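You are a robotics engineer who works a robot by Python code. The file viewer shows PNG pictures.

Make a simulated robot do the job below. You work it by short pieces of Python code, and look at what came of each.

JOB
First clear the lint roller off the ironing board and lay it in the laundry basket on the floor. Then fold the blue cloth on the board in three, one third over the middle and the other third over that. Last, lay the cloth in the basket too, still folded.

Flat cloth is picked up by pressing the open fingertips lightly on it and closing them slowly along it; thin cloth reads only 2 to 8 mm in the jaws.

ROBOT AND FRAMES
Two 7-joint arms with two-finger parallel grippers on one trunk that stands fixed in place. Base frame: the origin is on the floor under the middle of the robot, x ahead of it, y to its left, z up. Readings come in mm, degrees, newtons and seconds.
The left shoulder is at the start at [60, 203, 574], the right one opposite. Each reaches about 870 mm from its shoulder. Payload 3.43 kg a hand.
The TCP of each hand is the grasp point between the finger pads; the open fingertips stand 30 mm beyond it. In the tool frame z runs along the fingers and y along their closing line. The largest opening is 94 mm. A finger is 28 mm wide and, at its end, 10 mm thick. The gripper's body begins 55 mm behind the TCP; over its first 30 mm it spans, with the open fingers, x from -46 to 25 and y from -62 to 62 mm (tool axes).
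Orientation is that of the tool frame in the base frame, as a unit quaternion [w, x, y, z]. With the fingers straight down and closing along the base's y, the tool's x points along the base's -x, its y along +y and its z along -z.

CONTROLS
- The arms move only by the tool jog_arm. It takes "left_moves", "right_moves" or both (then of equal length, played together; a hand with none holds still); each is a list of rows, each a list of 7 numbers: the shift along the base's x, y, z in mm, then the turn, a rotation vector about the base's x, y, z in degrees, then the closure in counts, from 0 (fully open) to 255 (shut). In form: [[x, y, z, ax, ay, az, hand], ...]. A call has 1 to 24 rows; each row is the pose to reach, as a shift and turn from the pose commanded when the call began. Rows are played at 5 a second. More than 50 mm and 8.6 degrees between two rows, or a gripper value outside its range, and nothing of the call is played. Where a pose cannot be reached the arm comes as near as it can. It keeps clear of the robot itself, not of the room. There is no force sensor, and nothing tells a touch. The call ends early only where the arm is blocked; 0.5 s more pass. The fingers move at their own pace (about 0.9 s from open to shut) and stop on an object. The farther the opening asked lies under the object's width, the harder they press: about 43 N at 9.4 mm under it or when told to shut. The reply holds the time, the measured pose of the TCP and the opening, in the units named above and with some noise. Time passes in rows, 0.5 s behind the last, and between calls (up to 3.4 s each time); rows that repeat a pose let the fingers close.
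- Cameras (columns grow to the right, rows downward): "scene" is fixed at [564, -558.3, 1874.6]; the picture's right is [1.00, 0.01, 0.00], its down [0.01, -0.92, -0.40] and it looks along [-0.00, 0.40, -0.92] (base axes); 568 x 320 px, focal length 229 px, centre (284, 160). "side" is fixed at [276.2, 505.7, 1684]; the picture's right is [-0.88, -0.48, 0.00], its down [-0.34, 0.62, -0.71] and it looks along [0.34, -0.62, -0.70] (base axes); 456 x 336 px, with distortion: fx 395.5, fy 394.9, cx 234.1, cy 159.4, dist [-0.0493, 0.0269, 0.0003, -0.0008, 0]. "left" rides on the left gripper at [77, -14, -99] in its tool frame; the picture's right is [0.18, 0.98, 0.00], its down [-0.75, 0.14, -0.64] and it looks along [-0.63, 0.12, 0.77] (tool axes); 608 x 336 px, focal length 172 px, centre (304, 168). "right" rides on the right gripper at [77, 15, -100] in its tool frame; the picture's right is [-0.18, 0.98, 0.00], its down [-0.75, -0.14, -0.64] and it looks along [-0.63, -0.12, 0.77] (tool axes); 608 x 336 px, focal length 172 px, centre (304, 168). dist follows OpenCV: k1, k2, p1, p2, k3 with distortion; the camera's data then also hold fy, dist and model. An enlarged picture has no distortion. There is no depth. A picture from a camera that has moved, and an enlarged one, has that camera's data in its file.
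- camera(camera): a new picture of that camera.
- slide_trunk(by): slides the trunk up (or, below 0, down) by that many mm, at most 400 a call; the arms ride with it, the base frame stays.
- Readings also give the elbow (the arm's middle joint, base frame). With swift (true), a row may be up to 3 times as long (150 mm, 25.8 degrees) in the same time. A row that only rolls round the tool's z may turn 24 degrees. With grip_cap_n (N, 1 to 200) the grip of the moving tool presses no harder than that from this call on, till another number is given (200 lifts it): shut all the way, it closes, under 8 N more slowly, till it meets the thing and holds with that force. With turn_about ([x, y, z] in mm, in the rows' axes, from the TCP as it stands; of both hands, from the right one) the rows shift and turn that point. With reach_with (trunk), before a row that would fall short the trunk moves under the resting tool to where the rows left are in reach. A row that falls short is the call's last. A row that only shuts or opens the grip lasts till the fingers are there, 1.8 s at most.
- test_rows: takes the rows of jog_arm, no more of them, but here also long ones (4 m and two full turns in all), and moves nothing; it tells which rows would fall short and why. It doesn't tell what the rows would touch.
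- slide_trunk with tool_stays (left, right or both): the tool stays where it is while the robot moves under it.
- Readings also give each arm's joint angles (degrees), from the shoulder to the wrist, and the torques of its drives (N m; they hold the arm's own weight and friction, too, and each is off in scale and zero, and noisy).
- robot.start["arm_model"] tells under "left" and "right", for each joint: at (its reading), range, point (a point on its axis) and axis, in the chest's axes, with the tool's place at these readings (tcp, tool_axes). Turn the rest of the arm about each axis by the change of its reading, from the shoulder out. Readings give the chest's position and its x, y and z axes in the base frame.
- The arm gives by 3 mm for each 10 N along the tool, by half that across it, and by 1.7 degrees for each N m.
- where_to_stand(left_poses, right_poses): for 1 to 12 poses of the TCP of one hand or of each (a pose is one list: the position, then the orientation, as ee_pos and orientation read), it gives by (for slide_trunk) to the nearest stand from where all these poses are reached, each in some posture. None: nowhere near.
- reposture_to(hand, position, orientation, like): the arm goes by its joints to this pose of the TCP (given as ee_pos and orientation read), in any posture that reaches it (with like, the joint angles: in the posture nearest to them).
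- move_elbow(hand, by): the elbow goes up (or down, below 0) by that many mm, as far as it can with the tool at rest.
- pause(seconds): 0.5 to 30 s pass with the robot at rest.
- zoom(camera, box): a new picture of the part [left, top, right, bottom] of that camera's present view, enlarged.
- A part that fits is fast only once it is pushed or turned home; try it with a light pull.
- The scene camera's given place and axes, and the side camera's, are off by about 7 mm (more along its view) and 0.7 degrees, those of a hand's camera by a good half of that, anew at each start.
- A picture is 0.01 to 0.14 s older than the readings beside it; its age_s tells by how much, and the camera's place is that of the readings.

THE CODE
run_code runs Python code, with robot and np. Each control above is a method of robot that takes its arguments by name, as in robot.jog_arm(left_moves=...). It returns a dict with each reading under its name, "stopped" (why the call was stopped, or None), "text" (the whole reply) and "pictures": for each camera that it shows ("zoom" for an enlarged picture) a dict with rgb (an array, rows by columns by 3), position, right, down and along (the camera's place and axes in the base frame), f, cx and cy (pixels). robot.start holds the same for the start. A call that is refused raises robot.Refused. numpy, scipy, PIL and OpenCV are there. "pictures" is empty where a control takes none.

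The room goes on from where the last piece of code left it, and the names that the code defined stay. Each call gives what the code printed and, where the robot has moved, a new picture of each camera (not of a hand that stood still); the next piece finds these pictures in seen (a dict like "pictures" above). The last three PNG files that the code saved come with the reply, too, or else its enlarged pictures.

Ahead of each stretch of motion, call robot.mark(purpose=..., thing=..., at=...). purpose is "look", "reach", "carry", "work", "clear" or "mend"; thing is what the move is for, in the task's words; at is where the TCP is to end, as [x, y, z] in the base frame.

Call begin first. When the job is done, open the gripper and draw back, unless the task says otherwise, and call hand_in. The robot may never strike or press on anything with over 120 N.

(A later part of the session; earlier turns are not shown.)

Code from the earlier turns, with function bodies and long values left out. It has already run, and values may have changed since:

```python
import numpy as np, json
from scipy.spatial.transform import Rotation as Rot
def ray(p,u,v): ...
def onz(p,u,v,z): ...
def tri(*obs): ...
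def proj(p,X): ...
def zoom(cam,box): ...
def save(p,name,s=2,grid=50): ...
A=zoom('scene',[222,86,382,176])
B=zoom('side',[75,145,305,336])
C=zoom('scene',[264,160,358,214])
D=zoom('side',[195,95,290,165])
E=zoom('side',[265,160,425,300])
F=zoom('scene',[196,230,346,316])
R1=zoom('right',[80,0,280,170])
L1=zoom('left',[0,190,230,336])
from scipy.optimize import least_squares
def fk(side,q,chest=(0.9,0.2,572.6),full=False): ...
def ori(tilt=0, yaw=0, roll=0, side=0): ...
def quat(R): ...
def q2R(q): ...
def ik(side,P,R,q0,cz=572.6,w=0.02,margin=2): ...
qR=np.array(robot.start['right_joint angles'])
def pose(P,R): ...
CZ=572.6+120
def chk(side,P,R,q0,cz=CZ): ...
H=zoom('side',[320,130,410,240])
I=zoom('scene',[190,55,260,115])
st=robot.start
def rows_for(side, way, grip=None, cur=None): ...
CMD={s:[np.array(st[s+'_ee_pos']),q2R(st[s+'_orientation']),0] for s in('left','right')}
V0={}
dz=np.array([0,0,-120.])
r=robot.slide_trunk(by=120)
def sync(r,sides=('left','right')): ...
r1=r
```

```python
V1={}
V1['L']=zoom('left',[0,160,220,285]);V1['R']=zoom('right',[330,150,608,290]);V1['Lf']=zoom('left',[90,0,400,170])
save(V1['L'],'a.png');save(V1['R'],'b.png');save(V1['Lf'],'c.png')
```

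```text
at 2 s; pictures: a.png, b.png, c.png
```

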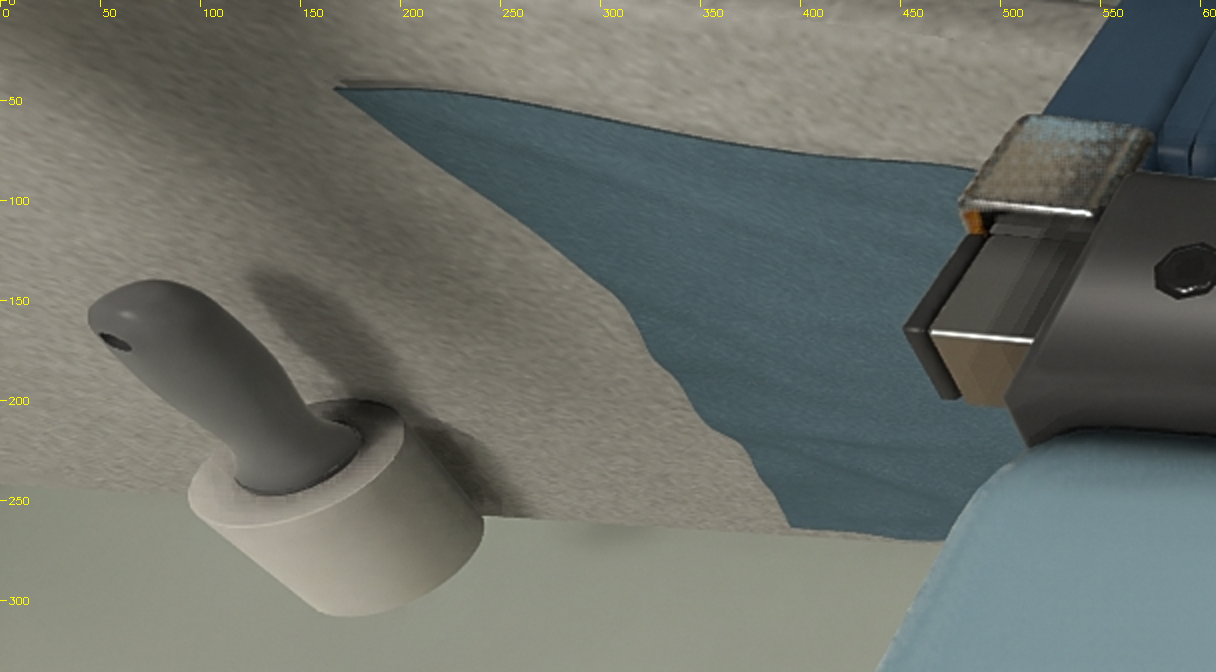

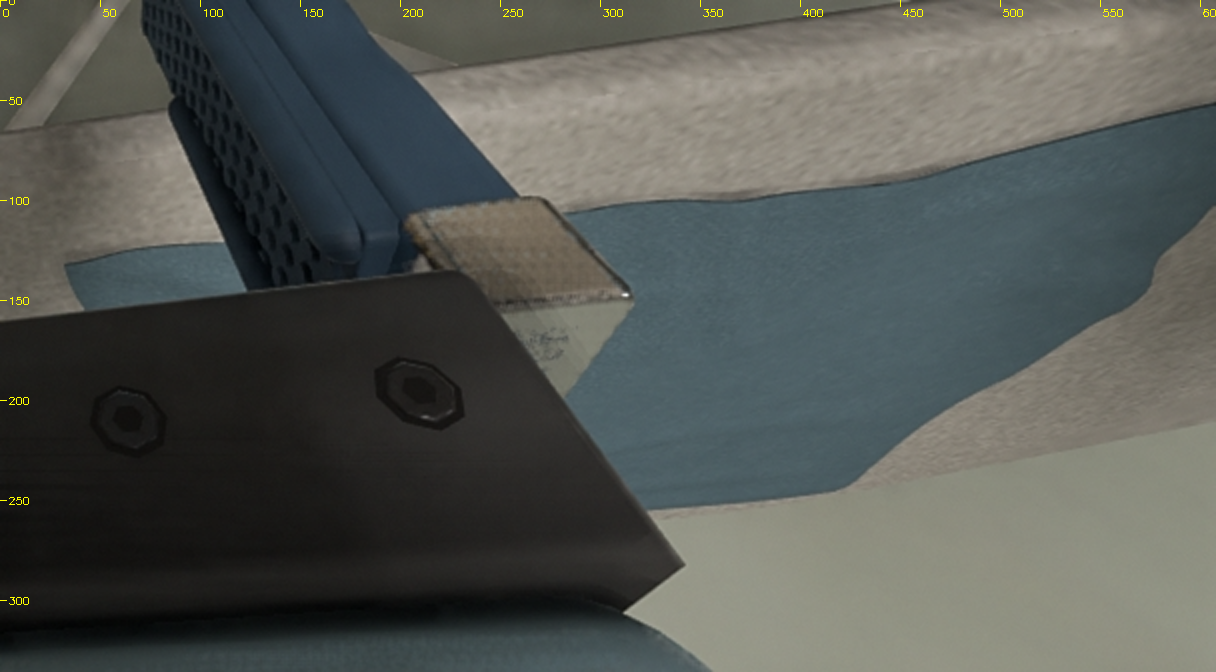

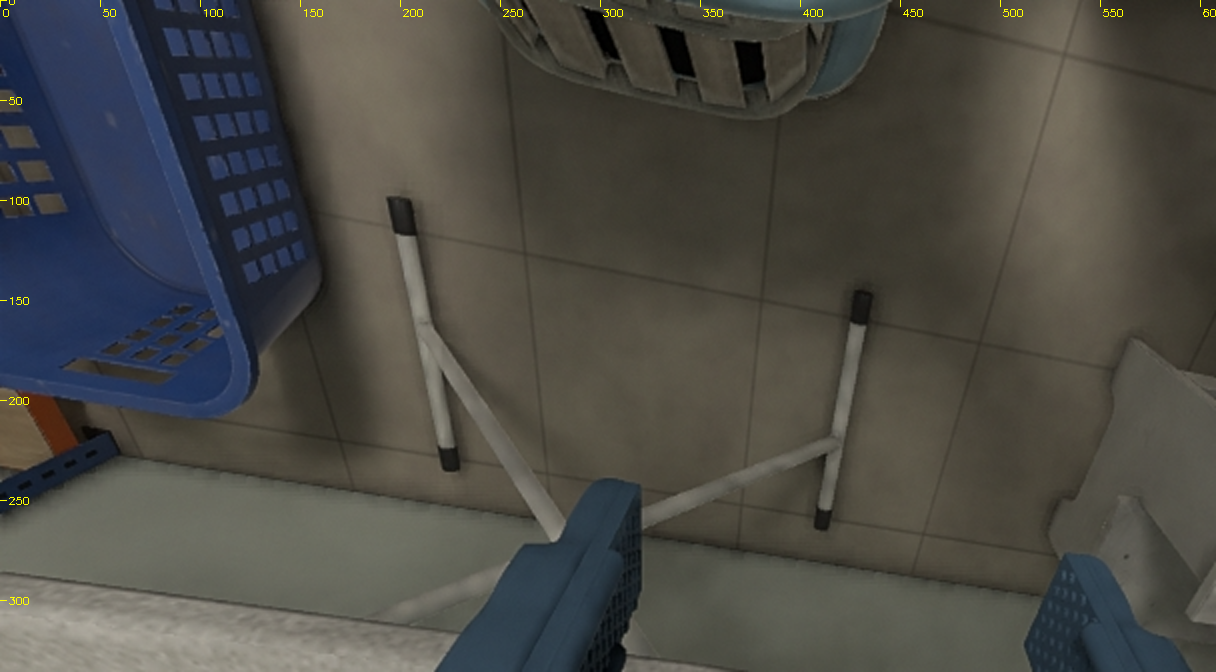

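```python
V1['Rf']=zoom('right',[120,0,430,170]);V1['S']=zoom('side',[290,160,440,290]);V1['C']=zoom('scene',[150,200,290,320])
save(V1['Rf'],'d.png');save(V1['S'],'e.png');save(V1['C'],'f.png')
```

```text
at 2 s; pictures: d.png, e.png, f.png
```

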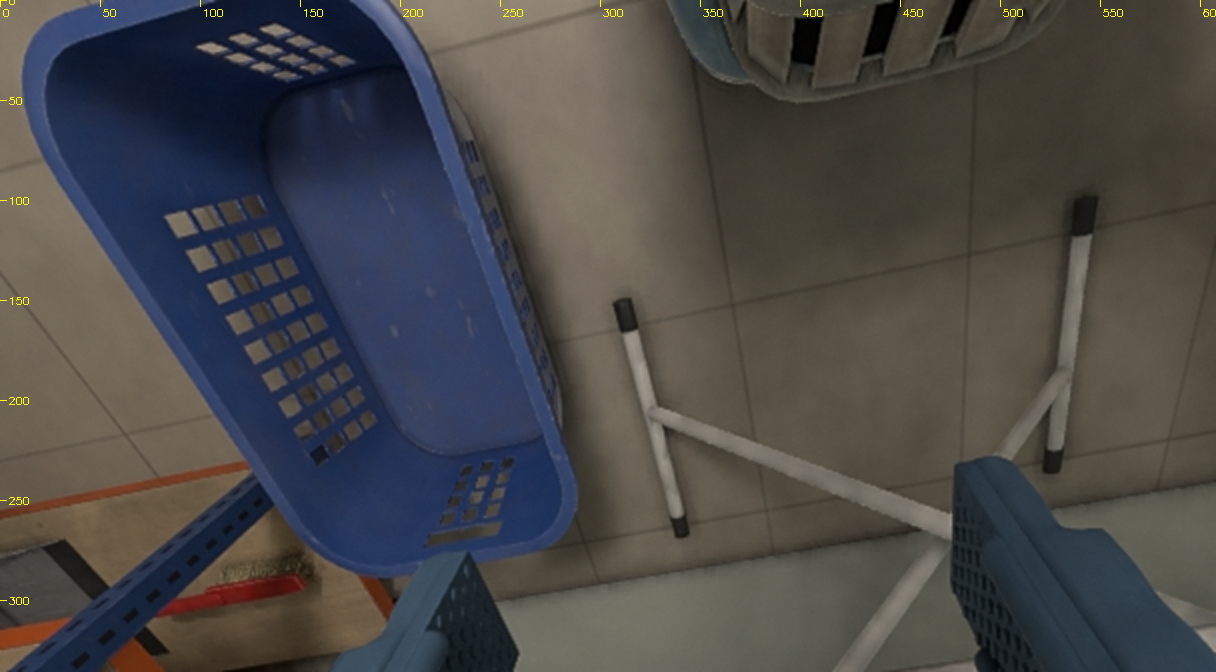

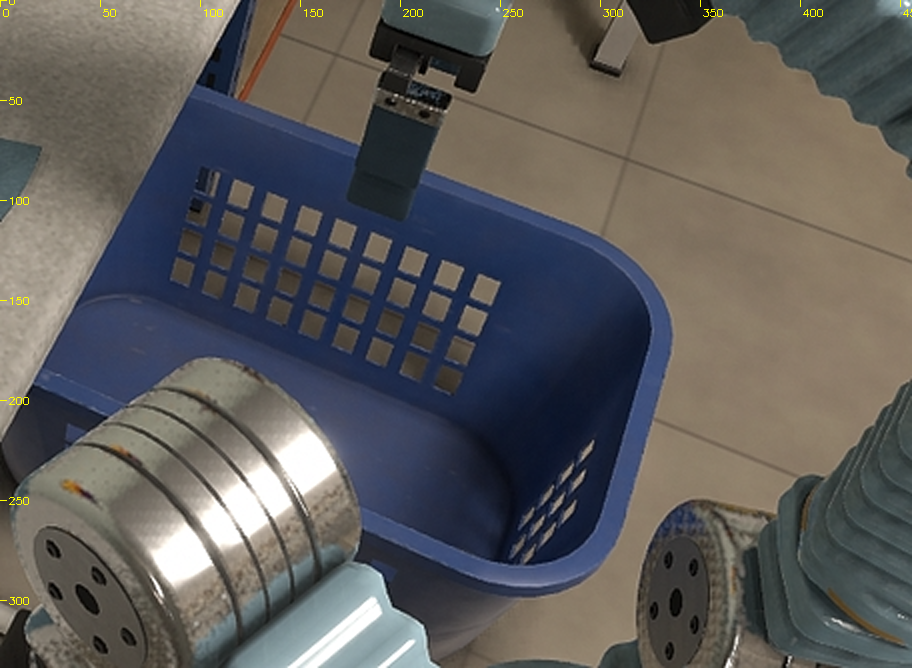

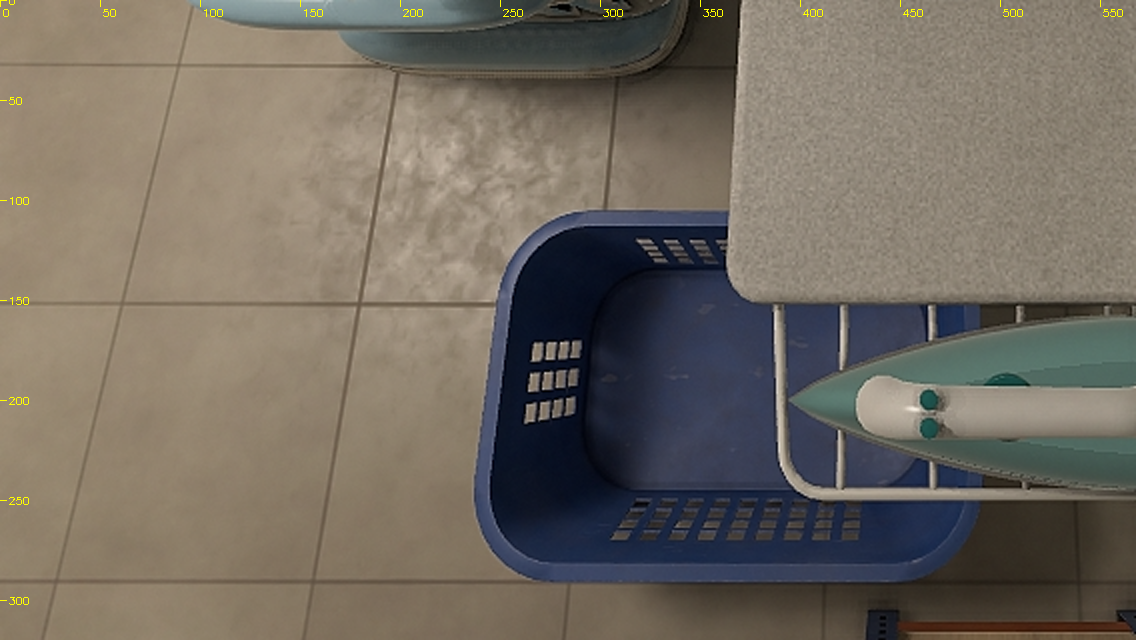

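```python
PAR={c:np.zeros(6) for c in('scene','side','left','right')}
def corr(p,cam,par=None):
    par=PAR[cam] if par is None else par
    M=np.c_[p['right'],p['down'],p['along']]
    U,_,Vt=np.linalg.svd(M);M=U@Vt
    M2=M@Rot.from_rotvec(np.radians(par[3:])).as_matrix()
    q=dict(p);q['position']=np.array(p['position'])+M@par[:3];q['right'],q['down'],q['along']=M2.T
    return q
OBS=[] # name,cam,pic,u,v
def ob(n,cam,p,X,Y,s=2): OBS.append((n,cam,p,(X+.5)/s,(Y+.5)/s))
for n,l in {
 'nearR':[('scene',A,306,575),('side',B,784,152),('left',V1['L'],333,88),('right',V1['R'],65,265)],
 'farR':[('scene',A,769,554),('side',B,445,35),('left',V1['L'],790,527),('left',L1,502,576)],
 'farL':[('scene',A,713,57),('side',B,114,422),('right',V1['R'],845,489),('right',V0['R_board'],1108,577)],
 'nearL':[('scene',A,310,71),('side',B,526,622)],
 'hole':[('scene',C,280,284),('side',D,684,498),('left',V1['L'],116,342)],
 'bS0':[('scene',F,263,524),('side',E,578,268),('side',V1['S'],487,289),('right',V1['Rf'],180,224),('right',R1,477,243)],
 'bS8':[('scene',F,582,524),('side',V1['S'],209,181),('right',V1['Rf'],319,455),('right',R1,647,498),('left',V1['Lf'],-100,0)][:4],
 'bW':[('scene',F,136,353),('side',V1['S'],586,452),('right',V1['Rf'],211,48),('right',R1,500,40)],
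 }.items():
    for o in l: ob(n,*o)
TILE=[('left',V1['Lf'],525,253),('left',V1['Lf'],762,299),('left',V1['Lf'],980,344),('left',V1['Lf'],340,440),('left',V1['Lf'],546,473),('left',V1['Lf'],1065,55),
('right',V1['Rf'],734,303),('right',V1['Rf'],969,254),('right',V1['Rf'],585,543),('right',V1['Rf'],768,510),('right',V1['Rf'],124,434),('right',R1,213,201),('right',R1,1077,336),
('scene',V1['C'],179,65),('scene',V1['C'],123,304),('scene',V1['C'],360,303),('scene',V1['C'],57,581),('scene',V1['C'],313,581),('scene',V1['C'],569,582),('scene',A,123,172),('scene',A,104,384),('side',V1['S'],626,158)]
for c,p,X,Y in TILE: print(c,onz(p,X/2,Y/2,0))
```

```text
left [ 488.4 -209.5    0. ]
left [485.1 120.3   0. ]
left [485.5 448.6   0. ]
left [ 820.3 -536.5    0. ]
left [ 817.3 -209.6    0. ]
left [156.8 446.4   0. ]
right [ 473.6 -216.6    0. ]
right [473.4 113.5   0. ]
right [ 812.4 -551.8    0. ]
right [ 808.3 -215.3    0. ]
right [  479.8 -1227.6     0. ]
right [  145.  -1222.9    -0. ]
right [ 475.3 -259.8    0. ]
scene [-550.7 -212.1   -0. ]
scene [-546.8 -547.     0. ]
scene [-212.4 -542.7    0. ]
scene [-544.3 -879.4    0. ]
scene [-210.6 -876.5    0. ]
scene [ 123.1 -874.6    0. ]
scene [111.5 792.1   0. ]
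scene [115.6 458.3   0. ]
side [  147.  -1204.4     0. ]
at 2 s; pictures: none, as the robot has not moved
```

```python
TL=[t for t in TILE if t[2]!=1077]
TI=[np.round((onz(p,X/2,Y/2,0)[:2]-[480,-212])/332) for c,p,X,Y in TL]
def toolpic(p,cam):
    # picture's camera expressed in the tool frame (nominal mount)
    q=dict(p);q.update(MOUNT[cam]);return q
MOUNT={}
for c in('left','right'):
    acc=[]
    for rr,pp in((st,st['pictures'][c]),(r1,r1['pictures'][c] if c in r1['pictures'] else seen[c])):
        Rt=q2R(rr[c+'_orientation']);P=np.array(rr[c+'_ee_pos'])
        acc.append([Rt.T@(pp['position']-P),Rt.T@pp['right'],Rt.T@pp['down'],Rt.T@pp['along']])
    m=np.mean(acc,0);MOUNT[c]=dict(position=m[0],right=m[1],down=m[2],along=m[3]);print(c,np.array(acc)[:,0])
FING=[('left',V0['L_fing'],320,75,1,-1),('left',V0['L_fing'],320,215,-1,-1),('left',V0['L_fing'],872,166,1,1),('left',V0['L_fing'],817,280,-1,1),
('right',V0['R_fing'],231,175,1,-1),('right',V0['R_fing'],291,297,-1,-1),('right',V0['R_fing'],811,71,1,1),('right',V0['R_fing'],807,222,-1,1)]
cams=['scene','side','left','right']
def BA(verbose=True):
    names=sorted({o[0] for o in OBS})
    X0=[tri(*[(o[2],o[3],o[4]) for o in OBS if o[0]==n])[0] for n in names]
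    x0=np.r_[np.zeros(24),[480,-212,332,0,12,30],np.ravel(X0)]
    def res(x):
        par={c:x[6*i:6*i+6] for i,c in enumerate(cams)};g=x[24:30];X=x[30:].reshape(-1,3);out=[]
        def rr(c,p,Xw,u,v,smm=0.6,sang=0.001):
            q=corr(p,c,par[c]);d=np.linalg.norm(Xw-q['position']);e=(proj(q,Xw)-[u,v])/p['f']
            return e/np.hypot(sang if c in('scene','side') else 2.5*sang,smm/d)
        for n,c,p,u,v in OBS: out+=list(rr(c,p,X[names.index(n)],u,v))
        ca,sa=np.cos(np.radians(g[3])),np.sin(np.radians(g[3]))
        for (c,p,Xp,Yp),(i,j) in zip(TL,TI):
            out+=list(rr(c,p,np.array([g[0]+g[2]*(ca*i-sa*j),g[1]+g[2]*(sa*i+ca*j),0]),(Xp+.5)/2,(Yp+.5)/2,2))
        for c,p,Xp,Yp,sx,sy in FING:
            out+=list(rr(c,toolpic(p,c),np.array([sx*g[4],sy*47,g[5]]),(Xp+.5)/2,(Yp+.5)/2,0.7))
        out.append((g[5]-30)/0.7)
        for c in cams:
            k=1 if c in('scene','side') else .55
            out+=list(par[c]/(k*np.array([5,5,8,.5,.5,.5])))
        return np.array(out)
    s=least_squares(res,x0,loss='soft_l1')
    cov=np.linalg.inv(s.jac.T@s.jac);sd=np.sqrt(np.diag(cov))
    for i,c in enumerate(cams): PAR[c]=s.x[6*i:6*i+6]
    PT={n:s.x[30+3*i:33+3*i] for i,n in enumerate(names)}
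    if verbose:
        for i,c in enumerate(cams): print(c,np.round(PAR[c],2).tolist())
        print(s.x[24:30],'rms',np.sqrt(np.mean(s.fun**2)),'max',np.abs(s.fun).max())
        for i,n in enumerate(names): print(n,PT[n],sd[30+3*i:33+3*i])
    return PT
PT=BA()
```

```text
left [[  77.3  -14.5 -100.2]
 [  75.9  -14.2  -99.1]]
right [[  77.3   15.6 -100.7]
 [  76.1   14.6  -99.3]]
scene [2.98, -2.32, 13.13, -0.28, 0.68, 0.12]
side [-4.81, 5.15, 2.29, -0.03, 0.05, -0.28]
left [-1.63, -2.96, -6.08, 0.18, -0.23, 0.42]
right [0.6, -5.14, 13.33, 0.06, 0.06, 0.48]
[ 477.2 -212.7  329.5   -0.1   13.5   29.6] rms 1.0867212192817572 max 10.26696758586329
bS0 [ 242.  -794.5  175.9] [3.1 3.8 4.1]
bS8 [ 513.7 -794.3  176. ] [3.3 3.8 4.2]
bW [ 118.9 -665.2  173.8] [2.9 3.6 4.5]
farL [780.3 260.8 877.4] [2.6 2.5 2. ]
farR [ 790.9 -146.2  880.4] [2.3 2.1 1.8]
hole [ 588.7 -253.8  912.6] [2.  2.  1.7]
nearL [477.5 243.  878.3] [2.  2.1 2.6]
nearR [ 490.2 -163.1  879. ] [1.5 1.4 1.5]
at 2 s; pictures: none, as the robot has not moved
```

```python
for n,c,p,u,v in OBS:
    q=corr(p,c);d=np.linalg.norm(PT[n]-q['position']);print(n,c,((proj(q,PT[n])-[u,v])/p['f']*d))
for c,p,Xp,Yp,sx,sy in FING:
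    q=corr(toolpic(p,c),c);q0=toolpic(p,c)
    def ony(q,y):
        o,d=ray(q,(Xp+.5)/2,(Yp+.5)/2);return o+d*(y-o[1])/d[1]
    print(c,sx,sy,proj(q,[sx*13.5,sy*47,29.6])*2-[Xp,Yp],'nominal on z=30',onz(q0,Xp/2,Yp/2,30))
for (c,p,Xp,Yp),ij in zip(TL,TI): print(c,onz(corr(p,c),Xp/2,Yp/2,0)[:2]-(np.array([477.2,-212.7])+329.5*ij))
```

```text
nearR scene [1.2 0.6]
nearR side [-0.4  0.1]
nearR left [-0.6 -0.5]
nearR right [ 0.9 -0.2]
farR scene [-0.3 -0.2]
farR side [ 0.7 -1.4]
farR left [-0.2  1.6]
farR left [ 0.9 -1. ]
farL scene [-0.9 -0.6]
farL side [0.1 0.5]
farL right [3.6 0.8]
farL right [-19.    0.5]
nearL scene [-0.3  0.1]
nearL side [-0.2 -0. ]
hole scene [ 1.1 -0.4]
hole side [-0.5  0.9]
hole left [-0.7 -0.6]
bS0 scene [-1.2  0.3]
bS0 side [0.3 0.5]
bS0 side [-1.5  0. ]
bS0 right [ 2.9 -0.8]
bS0 right [-1.9  1.6]
bS8 scene [-0.6  0.3]
bS8 side [-0.3 -0.4]
bS8 right [ 2.  -1.2]
bS8 right [-0.3  1.1]
bW scene [0.3 0.3]
bW side [ 0.8 -1.1]
bW right [ 2.8 -1.6]
bW right [-0.3  0.5]
left 1 -1 [1.9 2.6] nominal on z=30 [  8.5 -43.7  30. ]
left -1 -1 [ 3.5 -1. ] nominal on z=30 [-18.8 -43.8  30. ]
left 1 1 [-1.7 -1.2] nominal on z=30 [ 8.8 49.5 30. ]
left -1 1 [-0.3  3.9] nominal on z=30 [-16.7  49.1  30. ]
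right 1 -1 [-0.6  0.3] nominal on z=30 [ 10.6 -54.6  30. ]
right -1 -1 [1.3 1.6] nominal on z=30 [-19.3 -54.7  30. ]
right 1 1 [-0.1 -0.2] nominal on z=30 [11.4 50.7 30. ]
right -1 1 [-0.2 -5.3] nominal on z=30 [-20.   50.9  30. ]
left [-1.1 -1. ]
left [-1.6 -0.3]
left [ 1.4 -0.8]
left [-1.7 -0.6]
left [-1.9 -3.3]
left [ 1.5 -0.1]
right [-1.8  1.5]
right [ 0.3 -1.6]
right [ 0.2 -1.3]
right [-0.9  0.9]
right [-2.8 -2.3]
right [-1.7  5.9]
scene [-1.5  1.9]
scene [-0.7  0.6]
scene [-1.   2.7]
scene [-1.3  1.3]
scene [-2.2  1.5]
scene [-1.7  0.6]
scene [-0.5  1.8]
scene [1.  2.2]
side [1.1 0.2]
at 2 s; pictures: none, as the robot has not moved
```

```python
OBS[:]=[o for o in OBS if not(o[0]=='farL' and o[2] is V0['R_board'])]
for n,l in {'rolN':[('scene',C,566,354),('side',D,408,366),('left',V1['L'],297,463)]}.items():
    for o in l: ob(n,*o)
PT=BA()
cA,cB,cC,cD,cF=corr(A,'scene'),corr(B,'side'),corr(C,'scene'),corr(D,'side'),corr(F,'scene')
zr=PT['rolN'][2]
print('far end',onz(cC,420,206,zr),onz(cD,89,116,zr),'handle end',onz(cC,123,143,zr))
for X in (300,400,450,500,540):
    pass
print('roller dia',np.linalg.norm(onz(cC,583/2,285/2,zr)-onz(cC,553/2,421/2,zr)))
print('handle widths',np.linalg.norm(onz(cC,385/2,270/2,zr)-onz(cC,368/2,349/2,zr)),np.linalg.norm(onz(cC,500/2,311/2,zr)-onz(cC,488/2,367/2,zr)),onz(cC,377/2,310/2,zr),onz(cC,494/2,339/2,zr))
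for nm,(u,v) in {'rimN':(300,71),'rimN_in':(300,92),'rimS':(400,588),'rimS_in':(400,562),'rimW':(76,330),'rimW_in':(95,330),'rimE':(765,330),'rimE_in':(742,330)}.items():
    print(nm,onz(cF,u/2,v/2,250).round())
for nm,(u,v) in {'flN':(350,152),'flS':(350,462),'flW':(214,320),'flE':(690,240)}.items():
    print(nm,onz(cF,u/2,v/2,6).round())
cE=corr(E,'side')
for nm,(u,v) in {'E rim N':(400,462),'E rimW':(730,420),'E rim S':(600,187)}.items():
    print(nm,[onz(cE,u/2,v/2,z).round() for z in(220,250,280)])
print('board',[onz(cA,u/2,v/2,868).round() for u,v in((228,630),(252,170),(812,630),(770,170))])
print('board end',[onz(cF,u/2,v/2,868).round() for u,v in((411,140),(480,200),(1105,150),(476,350),(600,475))])
print('floor marks',tri((cF,381/2,207/2),(corr(V1['Rf'],'right'),455/2,212/2)),tri((cF,322/2,305/2),(corr(V1['Rf'],'right'),386/2,192/2)))
```

```text
scene [4.85, -2.39, 11.2, -0.3, 0.67, 0.08]
side [-5.09, 6.42, 0.25, 0.08, 0.01, -0.23]
left [-1.58, -3.13, -5.82, 0.13, -0.24, 0.35]
right [0.59, -5.39, 13.08, -0.05, 0.07, 0.4]
[ 478.9 -213.6  329.8   -0.    13.5   29.6] rms 0.6244299475505234 max 2.9734778929714283
bS0 [ 243.8 -796.2  175.3] [3.1 3.7 4. ]
bS8 [ 515.9 -795.7  176.1] [3.3 3.6 4.2]
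bW [ 120.3 -666.8  172.9] [2.8 3.5 4.5]
farL [782.5 261.3 876.9] [2.6 2.5 2.2]
farR [ 792.8 -146.5  880.7] [2.4 2.  1.8]
hole [ 590.  -254.4  912.7] [1.9 1.9 1.6]
nearL [478.7 243.6 877.7] [1.9 2.2 2.7]
nearR [ 491.1 -163.3  878.9] [1.4 1.2 1.4]
rolN [ 694.8 -277.5  904.4] [2.2 2.1 1.8]
far end [ 792.2 -298.8  904.4] [ 792.9 -300.   904.4] handle end [ 576.9 -252.6  904.4]
roller dia 52.953713414993274
handle widths 30.89178057251126 21.797496716171487 [ 625.  -261.5  904.4] [ 667.6 -272.3  904.4]
rimN [ 258. -436.  250.]
rimN_in [ 260. -453.  250.]
rimS [ 373. -829.  250.]
rimS_in [ 372. -811.  250.]
rimW [  87. -644.  250.]
rimW_in [ 103. -644.  250.]
rimE [ 670. -642.  250.]
rimE_in [ 651. -642.  250.]
flN [ 269. -495.    6.]
flS [ 289. -769.    6.]
flW [ 148. -649.    6.]
flE [ 613. -576.    6.]
E rim N [array([ 329., -468.,  220.]), array([ 328., -448.,  250.]), array([ 327., -427.,  280.])]
E rimW [array([  80., -654.,  220.]), array([  84., -630.,  250.]), array([  88., -606.,  280.])]
E rim S [array([ 253., -870.,  220.]), array([ 253., -842.,  250.]), array([ 254., -813.,  280.])]
board [array([ 440., -197.,  868.]), array([438., 162., 868.]), array([ 820., -194.,  868.]), array([820., 165., 868.])]
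board end [array([ 441., -515.,  868.]), array([ 479., -545.,  868.]), array([ 819., -519.,  868.]), array([ 481., -617.,  868.]), array([ 546., -674.,  868.])]
floor marks (array([ 301.8, -548.1,   13.2]), [3.1, 3.1]) (array([ 257.2, -632.5,    7.1]), [5.7, 5.7])
at 2 s; pictures: none, as the robot has not moved
```

```python
from scipy.interpolate import PchipInterpolator, CubicSpline
from scipy.spatial.transform import Slerp
def cnt(w): return float(np.clip(255*(1-w/94.),0,255))
def dense(start,way,n=400):
    pts=[start]+list(way)
    P=np.array([p[0] for p in pts],float);Rs=Rot.from_matrix([p[1] for p in pts]);G=np.array([p[2] for p in pts],float)
    d=[max(np.linalg.norm(P[i+1]-P[i])/45,np.degrees((Rs[i+1]*Rs[i].inv()).magnitude())/7.8,1e-3) for i in range(len(P)-1)]
    s=np.r_[0,np.cumsum(d)];t=np.linspace(0,s[-1],n)
    PP=PchipInterpolator(s,P)(t);RR=Slerp(s,Rs)(np.clip(t,0,s[-1]));GG=np.interp(t,s,G)
    return PP,RR,GG
def plan(side,way,step=42,n=None,start=None,ease=True):
    PP,RR,GG=dense(tuple(start or CMD[side]),way)
    c=np.r_[0,np.cumsum(np.maximum(np.maximum(np.linalg.norm(np.diff(PP,axis=0),axis=1)/step,np.degrees((RR[1:]*RR[:-1].inv()).magnitude())/7.8),1e-6))]
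    if n is None: n=int(np.ceil(c[-1]))+(1 if ease else 0)
    w=np.ones(n)
    if ease and n>=3: w[0]=.55;w[-1]=.45
    u=np.cumsum(w)/w.sum()*c[-1]
    idx=np.interp(u,c,np.arange(len(c)));out=[]
    for i in idx:
        k=int(round(i));out.append((PP[k],RR[k].as_matrix(),GG[k]))
    out[-1]=(np.array(way[-1][0],float),way[-1][1],way[-1][2])
    return out
LOG=[]
def play(left=None,right=None,show=True,**kw):
    seq={s:v for s,v in(('left',left),('right',right)) if v is not None}
    N=len(next(iter(seq.values())));nc=int(np.ceil(N/24));per=int(np.ceil(N/nc))
    for i in range(0,N,per):
        r=robot.jog_arm(**{s+'_moves':rows_for(s,v[i:i+per]) for s,v in seq.items()},**kw)
        LOG.append(r)
        if r['stopped']:
            print('STOPPED',r['stopped']);print(r['text']);sync(r,seq.keys());return r
        for s,v in seq.items(): CMD[s]=list(v[i:i+per][-1])
    if show:
        for s in seq:
            print(s,'pos',r[s+'_ee_pos'],'err',np.array(r[s+'_ee_pos'])-CMD[s][0],'rot',np.degrees(Rot.from_matrix(q2R(r[s+'_orientation'])@CMD[s][1].T).as_rotvec()),'w',r[s+'_grip_width'],'\n  q',r[s+'_joint angles'],'tq',r[s+'_joint torques'],'elbow',r[s+'_elbow'])
        print('t',r['time'],'chest',r['chest position'])
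    return r
def test(left=None,right=None):
    seq={s:v for s,v in(('left',left),('right',right)) if v is not None}
    print(robot.test_rows(**{s+'_moves':rows_for(s,v) for s,v in seq.items()})['text'])
ZB=876.
Rg=ori(35,-12.3);Pg=np.array([636,-264.3,ZB+38.])
pre=Pg-70*Rg[:,2]
way=[(np.array([470,-228,1000.]),ori(18,-6),cnt(75)),(pre,Rg,cnt(62))]
test(right=way+[(Pg,Rg,0)])
pl=plan('right',way);print(len(pl),pre)
robot.mark(purpose='reach',thing='lint roller',at=Pg.tolist())
r=play(right=pl)
V2={'a':zoom('right',[150,60,460,235])};save(V2['a'],'a.png')
```

```text
every row is in reach
8 [ 596.8 -255.7  971.3]
right pos [596.6, -255.3, 972.4] err [-0.2  0.4  1.1] rot [ 0.1 -0.3 -0.2] w 62.0 
  q [122.9, -35.0, 95.4, 57.5, 20.1, 73.6, -3.9] tq [-6.69, 6.01, -2.63, -5.21, -0.01, -0.64, -0.06] elbow [198.9, -161.4, 1006.2]
t 5.4 chest [2.1, 0.4, 692.6]
at 5 s; pictures: scene, right, side, a.png
```

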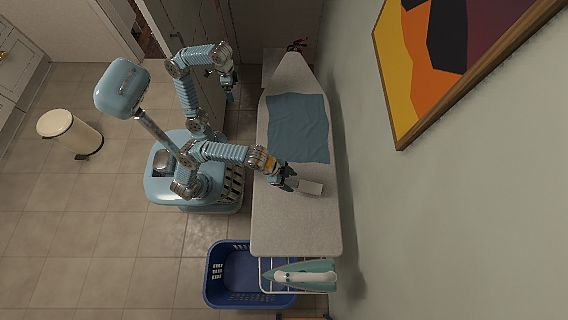

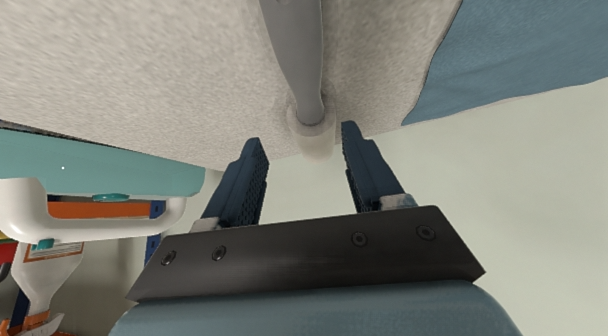

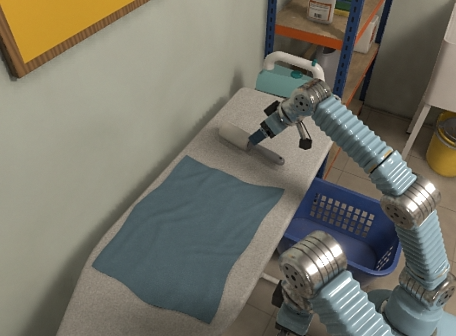

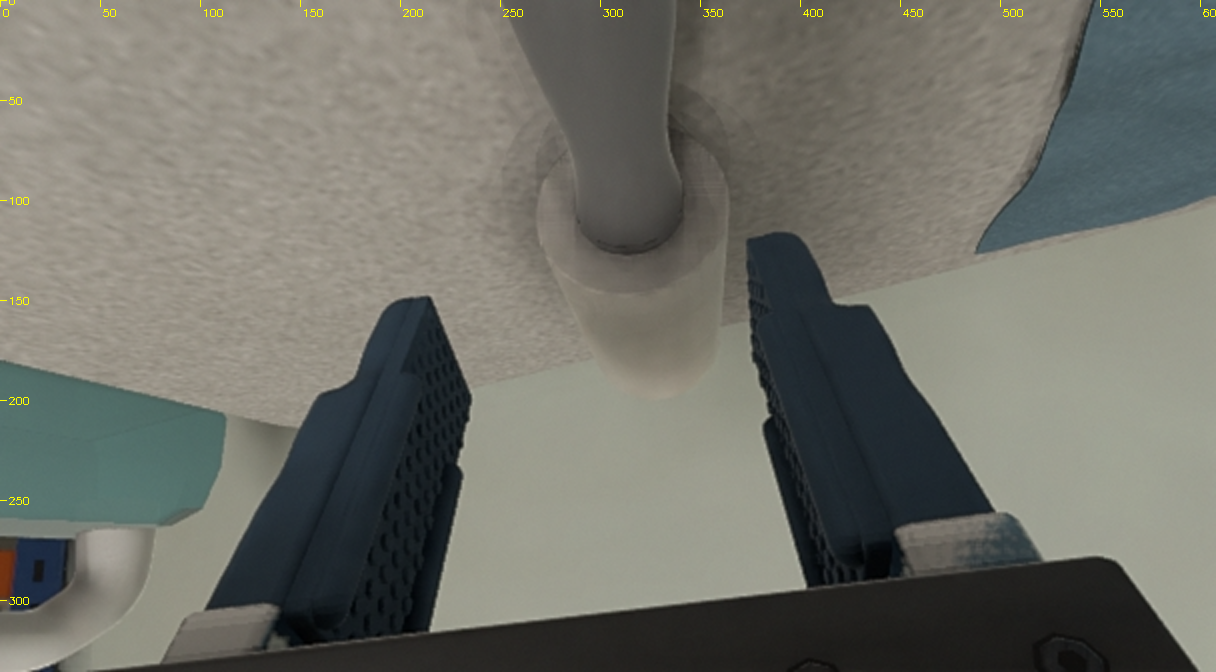

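```python
q=corr(V2['a'],'right');print(proj(q,PT['farR'])*2,proj(q,PT['rolN'])*2)
ob('farR','right',V2['a'],976,253);ob('rolN','right',V2['a'],632,201)
PT=BA()
qR=np.array(r['right_joint angles'])
Rb=ori(35,-10);Pb=np.array([365,-708,48.])
for dzt in (150,200,249):
    d=np.array([0,0,dzt])
    way=[(Pg,Rg,0),(Pg+[-25,0,70],Rg,0),(np.array([470,-340,980.]),ori(35,-28),0),(np.array([290,-520,930.]),ori(35,-55),0),(np.array([290,-600,750.]),ori(35,-45),0),(np.array([320,-660,400.])+d,ori(35,-25),0),(Pb+[0,0,150]+d,Rb,0),(Pb+d,Rb,0)]
    test(right=way)
```

```text
[975.1 259.7] [617.7 306. ]
scene [6.92, -2.84, 16.22, -0.24, 0.54, -0.01]
side [-5.88, 7.12, 5.01, -0.04, -0.0, -0.38]
left [-2.28, -3.02, -4.97, 0.26, 0.01, 0.32]
right [0.01, -5.16, 13.47, 0.07, 0.3, 0.35]
[ 477.5 -209.7  329.2    0.1   13.5   29.7] rms 3.3291356798399647 max 39.994750945262915
bS0 [ 244.8 -792.2  176.1] [2.8 3.6 4. ]
bS8 [ 516.1 -791.1  176.3] [3.  3.4 4.2]
bW [ 121.5 -663.5  174.8] [2.6 3.4 4.5]
farL [780.  262.4 877.2] [2.4 2.5 2.2]
farR [ 792.4 -144.2  878. ] [2.1 1.2 1.4]
hole [ 590.2 -251.6  910.8] [1.9 1.7 1.4]
nearL [478.  244.1 877.7] [1.9 2.2 2.7]
nearR [ 491.7 -161.5  877.5] [1.5 1.4 1.4]
rolN [ 693.8 -272.9  902.4] [2.3 1.8 1.7]
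right hand would fall short: row 2 (row 2: joint 1 at its end (1 is at the shoulder); short by 23.0 mm and 0.0 degrees; another posture of the arm reaches the last pose; with reach_with the robot looks for a place from which the rows are in reach)
right hand would fall short: row 2 (row 2: joint 1 at its end (1 is at the shoulder); short by 23.0 mm and 0.0 degrees; another posture of the arm reaches the last pose; with reach_with the robot looks for a place from which the rows are in reach)
right hand would fall short: row 2 (row 2: joint 1 at its end (1 is at the shoulder); short by 23.0 mm and 0.0 degrees; another posture of the arm reaches the last pose; with reach_with the robot looks for a place from which the rows are in reach)
at 5 s; pictures: scene, side
```

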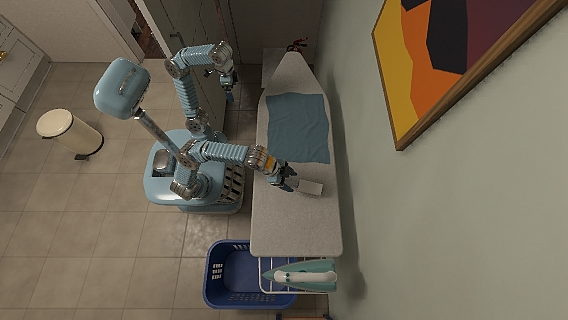

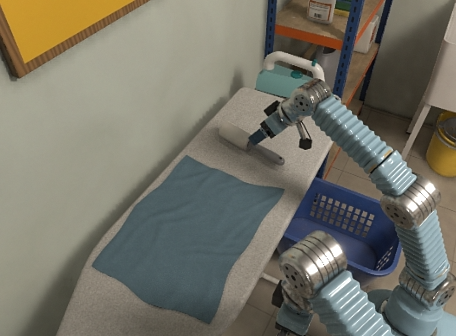

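```python
OBS[:]=[o for o in OBS if not(o[0]=='rolN' and o[2] is V2['a'])]
PT=BA()
C2=zoom('scene',[254,160,348,214]);D2=zoom('side',[205,105,300,175]);V2['b']=zoom('right',[150,0,480,180])
save(C2,'a.png');save(D2,'b.png');save(V2['b'],'c.png')
```

```text
scene [5.54, -2.24, 14.23, -0.28, 0.6, 0.09]
side [-5.61, 6.34, 3.31, 0.01, 0.05, -0.27]
left [-1.76, -3.08, -5.34, 0.22, -0.18, 0.38]
right [0.51, -5.3, 13.5, 0.03, 0.11, 0.42]
[ 477.5 -212.3  329.4   -0.    13.5   29.7] rms 0.638145707304753 max 3.067778537062432
bS0 [ 243.1 -794.4  175.7] [2.7 3.6 4. ]
bS8 [ 514.7 -793.8  176.3] [3.  3.4 4.2]
bW [ 120.  -665.2  173.7] [2.5 3.4 4.4]
farL [781.3 260.7 876.6] [2.3 2.4 2.1]
farR [ 791.6 -145.7  879.1] [2.2 1.1 1.5]
hole [ 589.6 -253.6  911.7] [1.9 1.6 1.4]
nearL [478.3 243.1 877.5] [1.8 2.2 2.6]
nearR [ 491.  -162.9  878.2] [1.5 1.2 1.3]
rolN [ 694.2 -276.6  903.2] [2.2 1.7 1.6]
at 5 s; pictures: a.png, b.png, c.png
```

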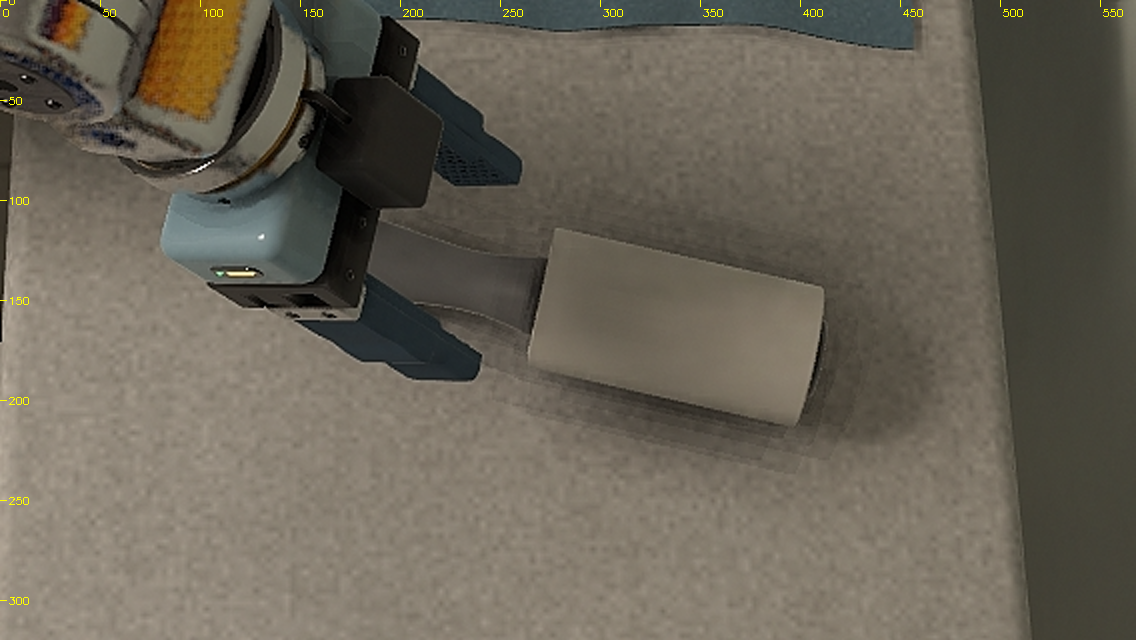

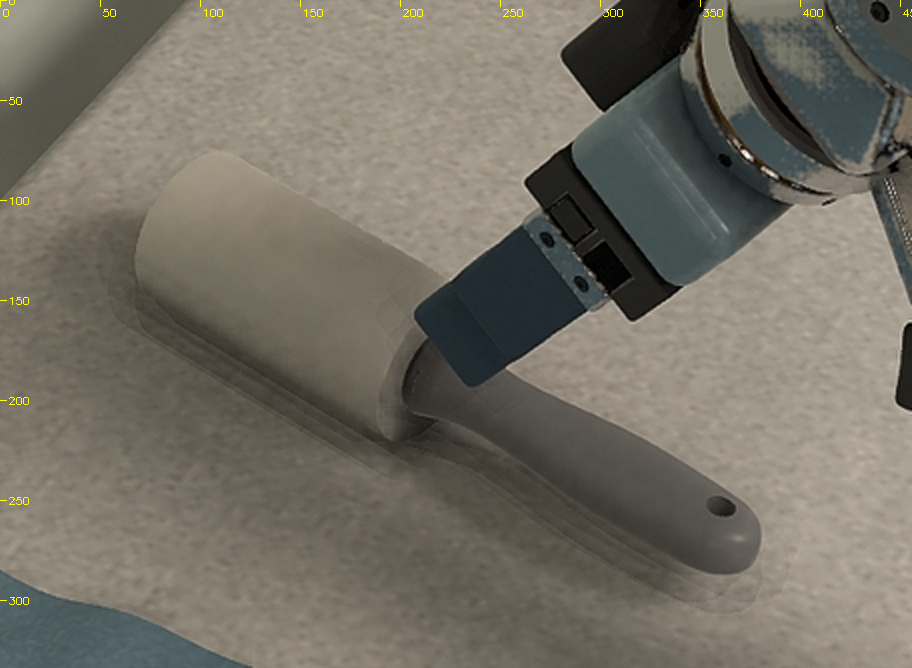

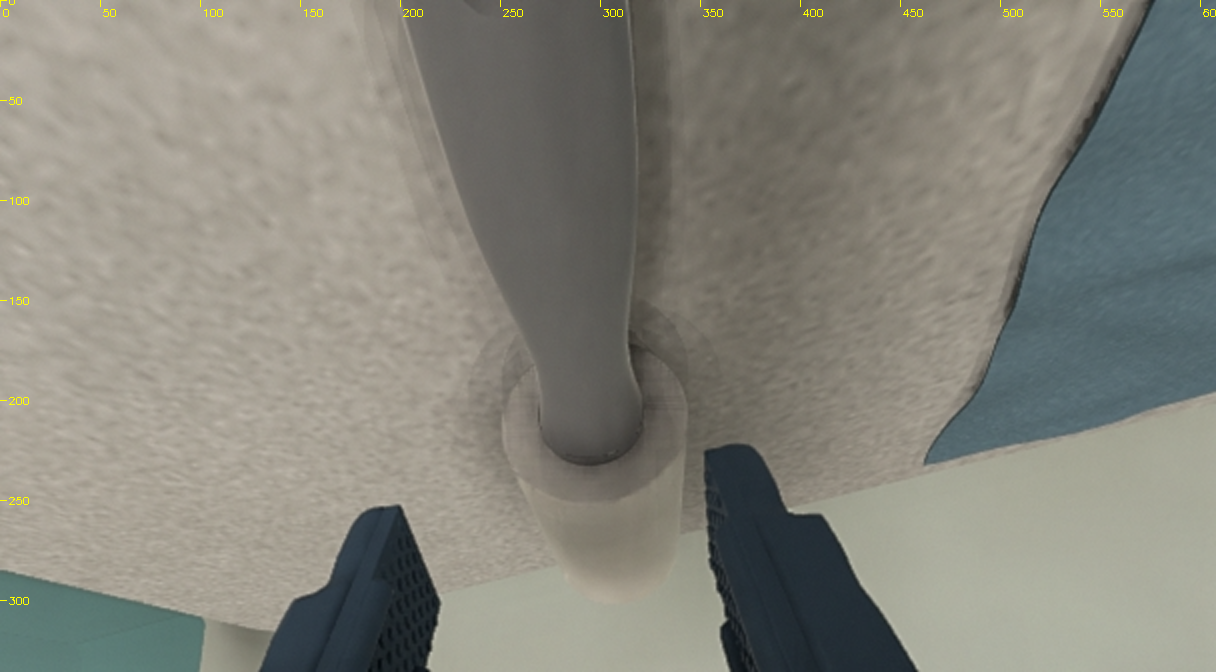

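```python
cC2,cD2=corr(C2,'scene'),corr(D2,'side')
N2=tri((cC2,541/2,296/2),(corr(V2['a'],'right'),632/2,201/2),(corr(V2['b'],'right'),594/2,417/2));print(N2)
print('hole',onz(cD2,721/2,506/2,912),'far',onz(cC2,809/2,356/2,903),onz(cD2,190/2,226/2,903))
print('fingertip check',tri((cC2,521/2,184/2),(cD2,416/2,313/2)), CMD['right'][0]+CMD['right'][1]@np.array([-13.5,31,30]))
u=np.array([np.cos(np.radians(-12.3)),np.sin(np.radians(-12.3)),0])
Pg=N2[0]-55*u;Pg[2]=ZB+38;print(Pg)
def sim(side,way,q0,cz=692.6,start=None,pr=True):
    q=np.array(q0,float);out=[]
    for P,R,g in plan(side,way,start=start,ease=False):
        q,e,a=ik(side,P,R,q,cz,w=0.01,margin=1);p,T,pts=fk(side,q,(1.5,0.3,cz),True);out.append(q)
        if pr: print(P.round(),q.round(),round(e,1),'elbow',pts[3].round(),'wrist',pts[5].round())
    return out
for mid in ([380,-240,975],[330,-250,985],[300,-280,1000]):
  for dzt in (150,):
    d=np.array([0,0,dzt])
    way=[(Pg,Rg,0),(Pg+[-50,10,55],Rg,0),(np.array(mid,float),ori(35,-18),0),(np.array([270,-480,930.]),ori(35,-50),0),(np.array([290,-600,750.]),ori(35,-45),0),(np.array([320,-660,400.])+d,ori(35,-25),0),(Pb+[0,0,150]+d,Rb,0),(Pb+d,Rb,0)]
    test(right=way)
o=sim('right',way,qR)
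```

```text
(array([ 641.6, -254.1,  901.7]), [0.7, 0.5, 0.6])
hole [ 537.2 -233.5  912. ] far [ 738.5 -277.3  903. ] [ 739.  -276.9  903. ]
fingertip check (array([ 633. , -227.6,  949.6]), [1.6, 1.6]) [ 631.  -231.5  954.5]
[ 587.9 -242.4  914. ]
every row is in reach
every row is in reach
every row is in reach
[ 594. -249.  932.] [117. -35.  93.  69.  19.  65.  -5.] 0.0 elbow [ 183. -147. 1012.] wrist [ 479. -224. 1102.]
[ 575. -238.  929.] [110. -34.  89.  75.  18.  63.  -3.] 0.0 elbow [ 160. -140. 1018.] wrist [ 460. -213. 1099.]
[ 548. -233.  962.] [104. -33.  84.  73.  16.  68.  -2.] 0.0 elbow [ 140. -143. 1024.] wrist [ 433. -208. 1132.]
[ 513. -233.  976.] [ 94. -32.  76.  77.  14.  70.  -2.] 0.0 elbow [ 108. -140. 1030.] wrist [ 397. -207. 1146.]
[ 471. -237.  983.] [ 83. -34.  65.  82.  13.  71.  -2.] 0.0 elbow [  71. -134. 1032.] wrist [ 356. -209. 1153.]
[ 429. -242.  989.] [ 74. -37.  55.  87.  14.  73.  -4.] 0.0 elbow [  37. -125. 1029.] wrist [ 314. -213. 1159.]
[ 391. -248.  993.] [ 67. -40.  46.  90.  14.  75.  -6.] 0.0 elbow [   8. -117. 1024.] wrist [ 277. -218. 1163.]
[ 349. -258.  997.] [ 62. -43.  39.  94.  14.  77.  -9.] 0.0 elbow [ -20. -109. 1016.] wrist [ 235. -225. 1167.]
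[ 310. -272. 1000.] [ 58. -46.  32.  96.  13.  80. -11.] 0.0 elbow [ -43. -104. 1008.] wrist [ 197. -237. 1170.]
[ 292. -298.  997.] [ 59. -47.  28.  97.  11.  80. -11.] 0.0 elbow [ -44.  -98. 1005.] wrist [ 183. -252. 1167.]
[ 283. -339.  987.] [ 61. -47.  24.  99.   9.  77. -10.] 0.0 elbow [ -35.  -99. 1008.] wrist [ 181. -281. 1157.]
[ 278. -377.  975.] [ 64. -45.  22. 100.   8.  73. -10.] 0.0 elbow [ -25. -105. 1013.] wrist [ 181. -310. 1145.]
[ 273. -417.  961.] [ 66. -43.  20. 102.   6.  69. -10.] 0.0 elbow [ -11. -115. 1019.] wrist [ 183. -342. 1131.]
[ 271. -454.  945.] [ 69. -40.  19. 102.   5.  65.  -8.] 0.0 elbow [   3. -126. 1025.] wrist [ 188. -371. 1115.]
[ 270. -489.  923.] [ 72. -37.  19. 104.   4.  60.  -7.] 0.0 elbow [  18. -141. 1031.] wrist [ 193. -400. 1093.]
[ 272. -517.  896.] [ 72. -33.  17. 106.   4.  54. -10.] 0.0 elbow [  21. -163. 1034.] wrist [ 194. -429. 1066.]
[ 276. -542.  862.] [ 71. -29.  15. 109.   4.  48. -13.] 0.0 elbow [  25. -186. 1037.] wrist [ 196. -455. 1032.]
[ 280. -563.  827.] [ 71. -25.  14. 112.   4.  42. -15.] 0.0 elbow [  31. -210. 1037.] wrist [ 199. -478.  997.]
[ 285. -582.  791.] [ 70. -21.  12. 114.   4.  36. -18.] 0.0 elbow [  37. -235. 1036.] wrist [ 202. -497.  960.]
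[ 290. -599.  752.] [ 69. -16.  10. 116.   5.  29. -21.] 0.0 elbow [  45. -264. 1033.] wrist [ 206. -516.  922.]
[ 295. -614.  714.] [ 66. -11.   5. 116.  10.  24. -31.] 0.0 elbow [  52. -295. 1026.] wrist [ 206. -537.  884.]
[ 300. -626.  675.] [ 64.  -5.   1. 116.  21.  21. -47.] 0.0 elbow [  64. -326. 1016.] wrist [ 206. -555.  845.]
[ 306. -638.  635.] [ 66.   1.   1. 116.  35.  19. -66.] 0.0 elbow [  79. -357. 1002.] wrist [ 207. -573.  805.]
[ 312. -647.  598.] [ 71.   7.   5. 114.  47.  18. -82.] 0.0 elbow [  90. -387.  984.] wrist [ 209. -589.  768.]
[ 319. -658.  558.] [ 76.  14.  10. 111.  54.  17. -95.] 0.0 elbow [  95. -421.  959.] wrist [ 212. -607.  728.]
[ 327. -669.  519.] [  79.   21.   13.  107.   57.   16. -102.] 0.0 elbow [  98. -452.  929.] wrist [ 218. -624.  689.]
[ 338. -682.  480.] [  80.   29.   15.  102.   56.   16. -106.] 0.0 elbow [ 103. -480.  895.] wrist [ 227. -642.  649.]
[ 349. -692.  444.] [  79.   35.   14.   96.   54.   17. -108.] 0.0 elbow [ 111. -500.  861.] wrist [ 236. -658.  613.]
[ 359. -702.  404.] [  79.   42.   14.   90.   52.   18. -110.] 0.0 elbow [ 120. -517.  823.] wrist [ 244. -674.  574.]
[ 364. -707.  364.] [  78.   49.   13.   83.   51.   20. -112.] 0.0 elbow [ 127. -529.  784.] wrist [ 248. -685.  534.]
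[ 365. -708.  323.] [  79.   56.   14.   78.   50.   19. -114.] 0.0 elbow [ 129. -537.  747.] wrist [ 249. -688.  493.]
[ 365. -708.  282.] [  79.   62.   14.   73.   50.   19. -116.] 0.0 elbow [ 130. -540.  709.] wrist [ 249. -688.  452.]
[ 365. -708.  240.] [  79.   69.   14.   66.   50.   20. -117.] 0.0 elbow [ 134. -539.  668.] wrist [ 249. -688.  410.]
[ 365. -708.  198.] [  78.   76.   13.   58.   49.   21. -117.] 0.0 elbow [ 141. -531.  624.] wrist [ 249. -688.  368.]
at 5 s; pictures: scene, side
```

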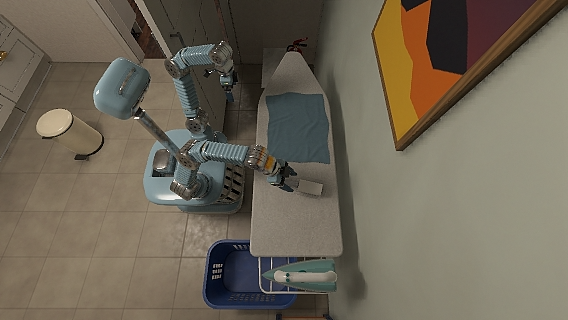

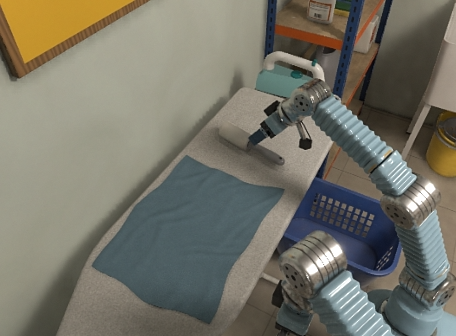

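```python
Pg=np.array([588,-242.4,916.])
robot.mark(purpose='reach',thing='lint roller',at=Pg.tolist())
pl=plan('right',[(Pg+[-1,-1,28],Rg,cnt(58)),(Pg,Rg,cnt(54))],step=22)
pl+=[(Pg,Rg,255)]
r=play(right=pl)
save(zoom('right',[150,60,460,235]),'a.png')
```

```text
right pos [588.7, -242.6, 918.0] err [ 0.7 -0.2  2. ] rot [ 0.  -0.1 -0.1] w 29.8 
  q [112.6, -34.9, 91.2, 75.0, 18.4, 61.4, -4.1] tq [-6.33, 4.88, -2.96, -4.7, -0.07, -0.59, -0.11] elbow [169.1, -146.0, 1018.3]
t 7.2 chest [2.0, 0.5, 692.6]
at 7 s; pictures: scene, right, side, a.png
```

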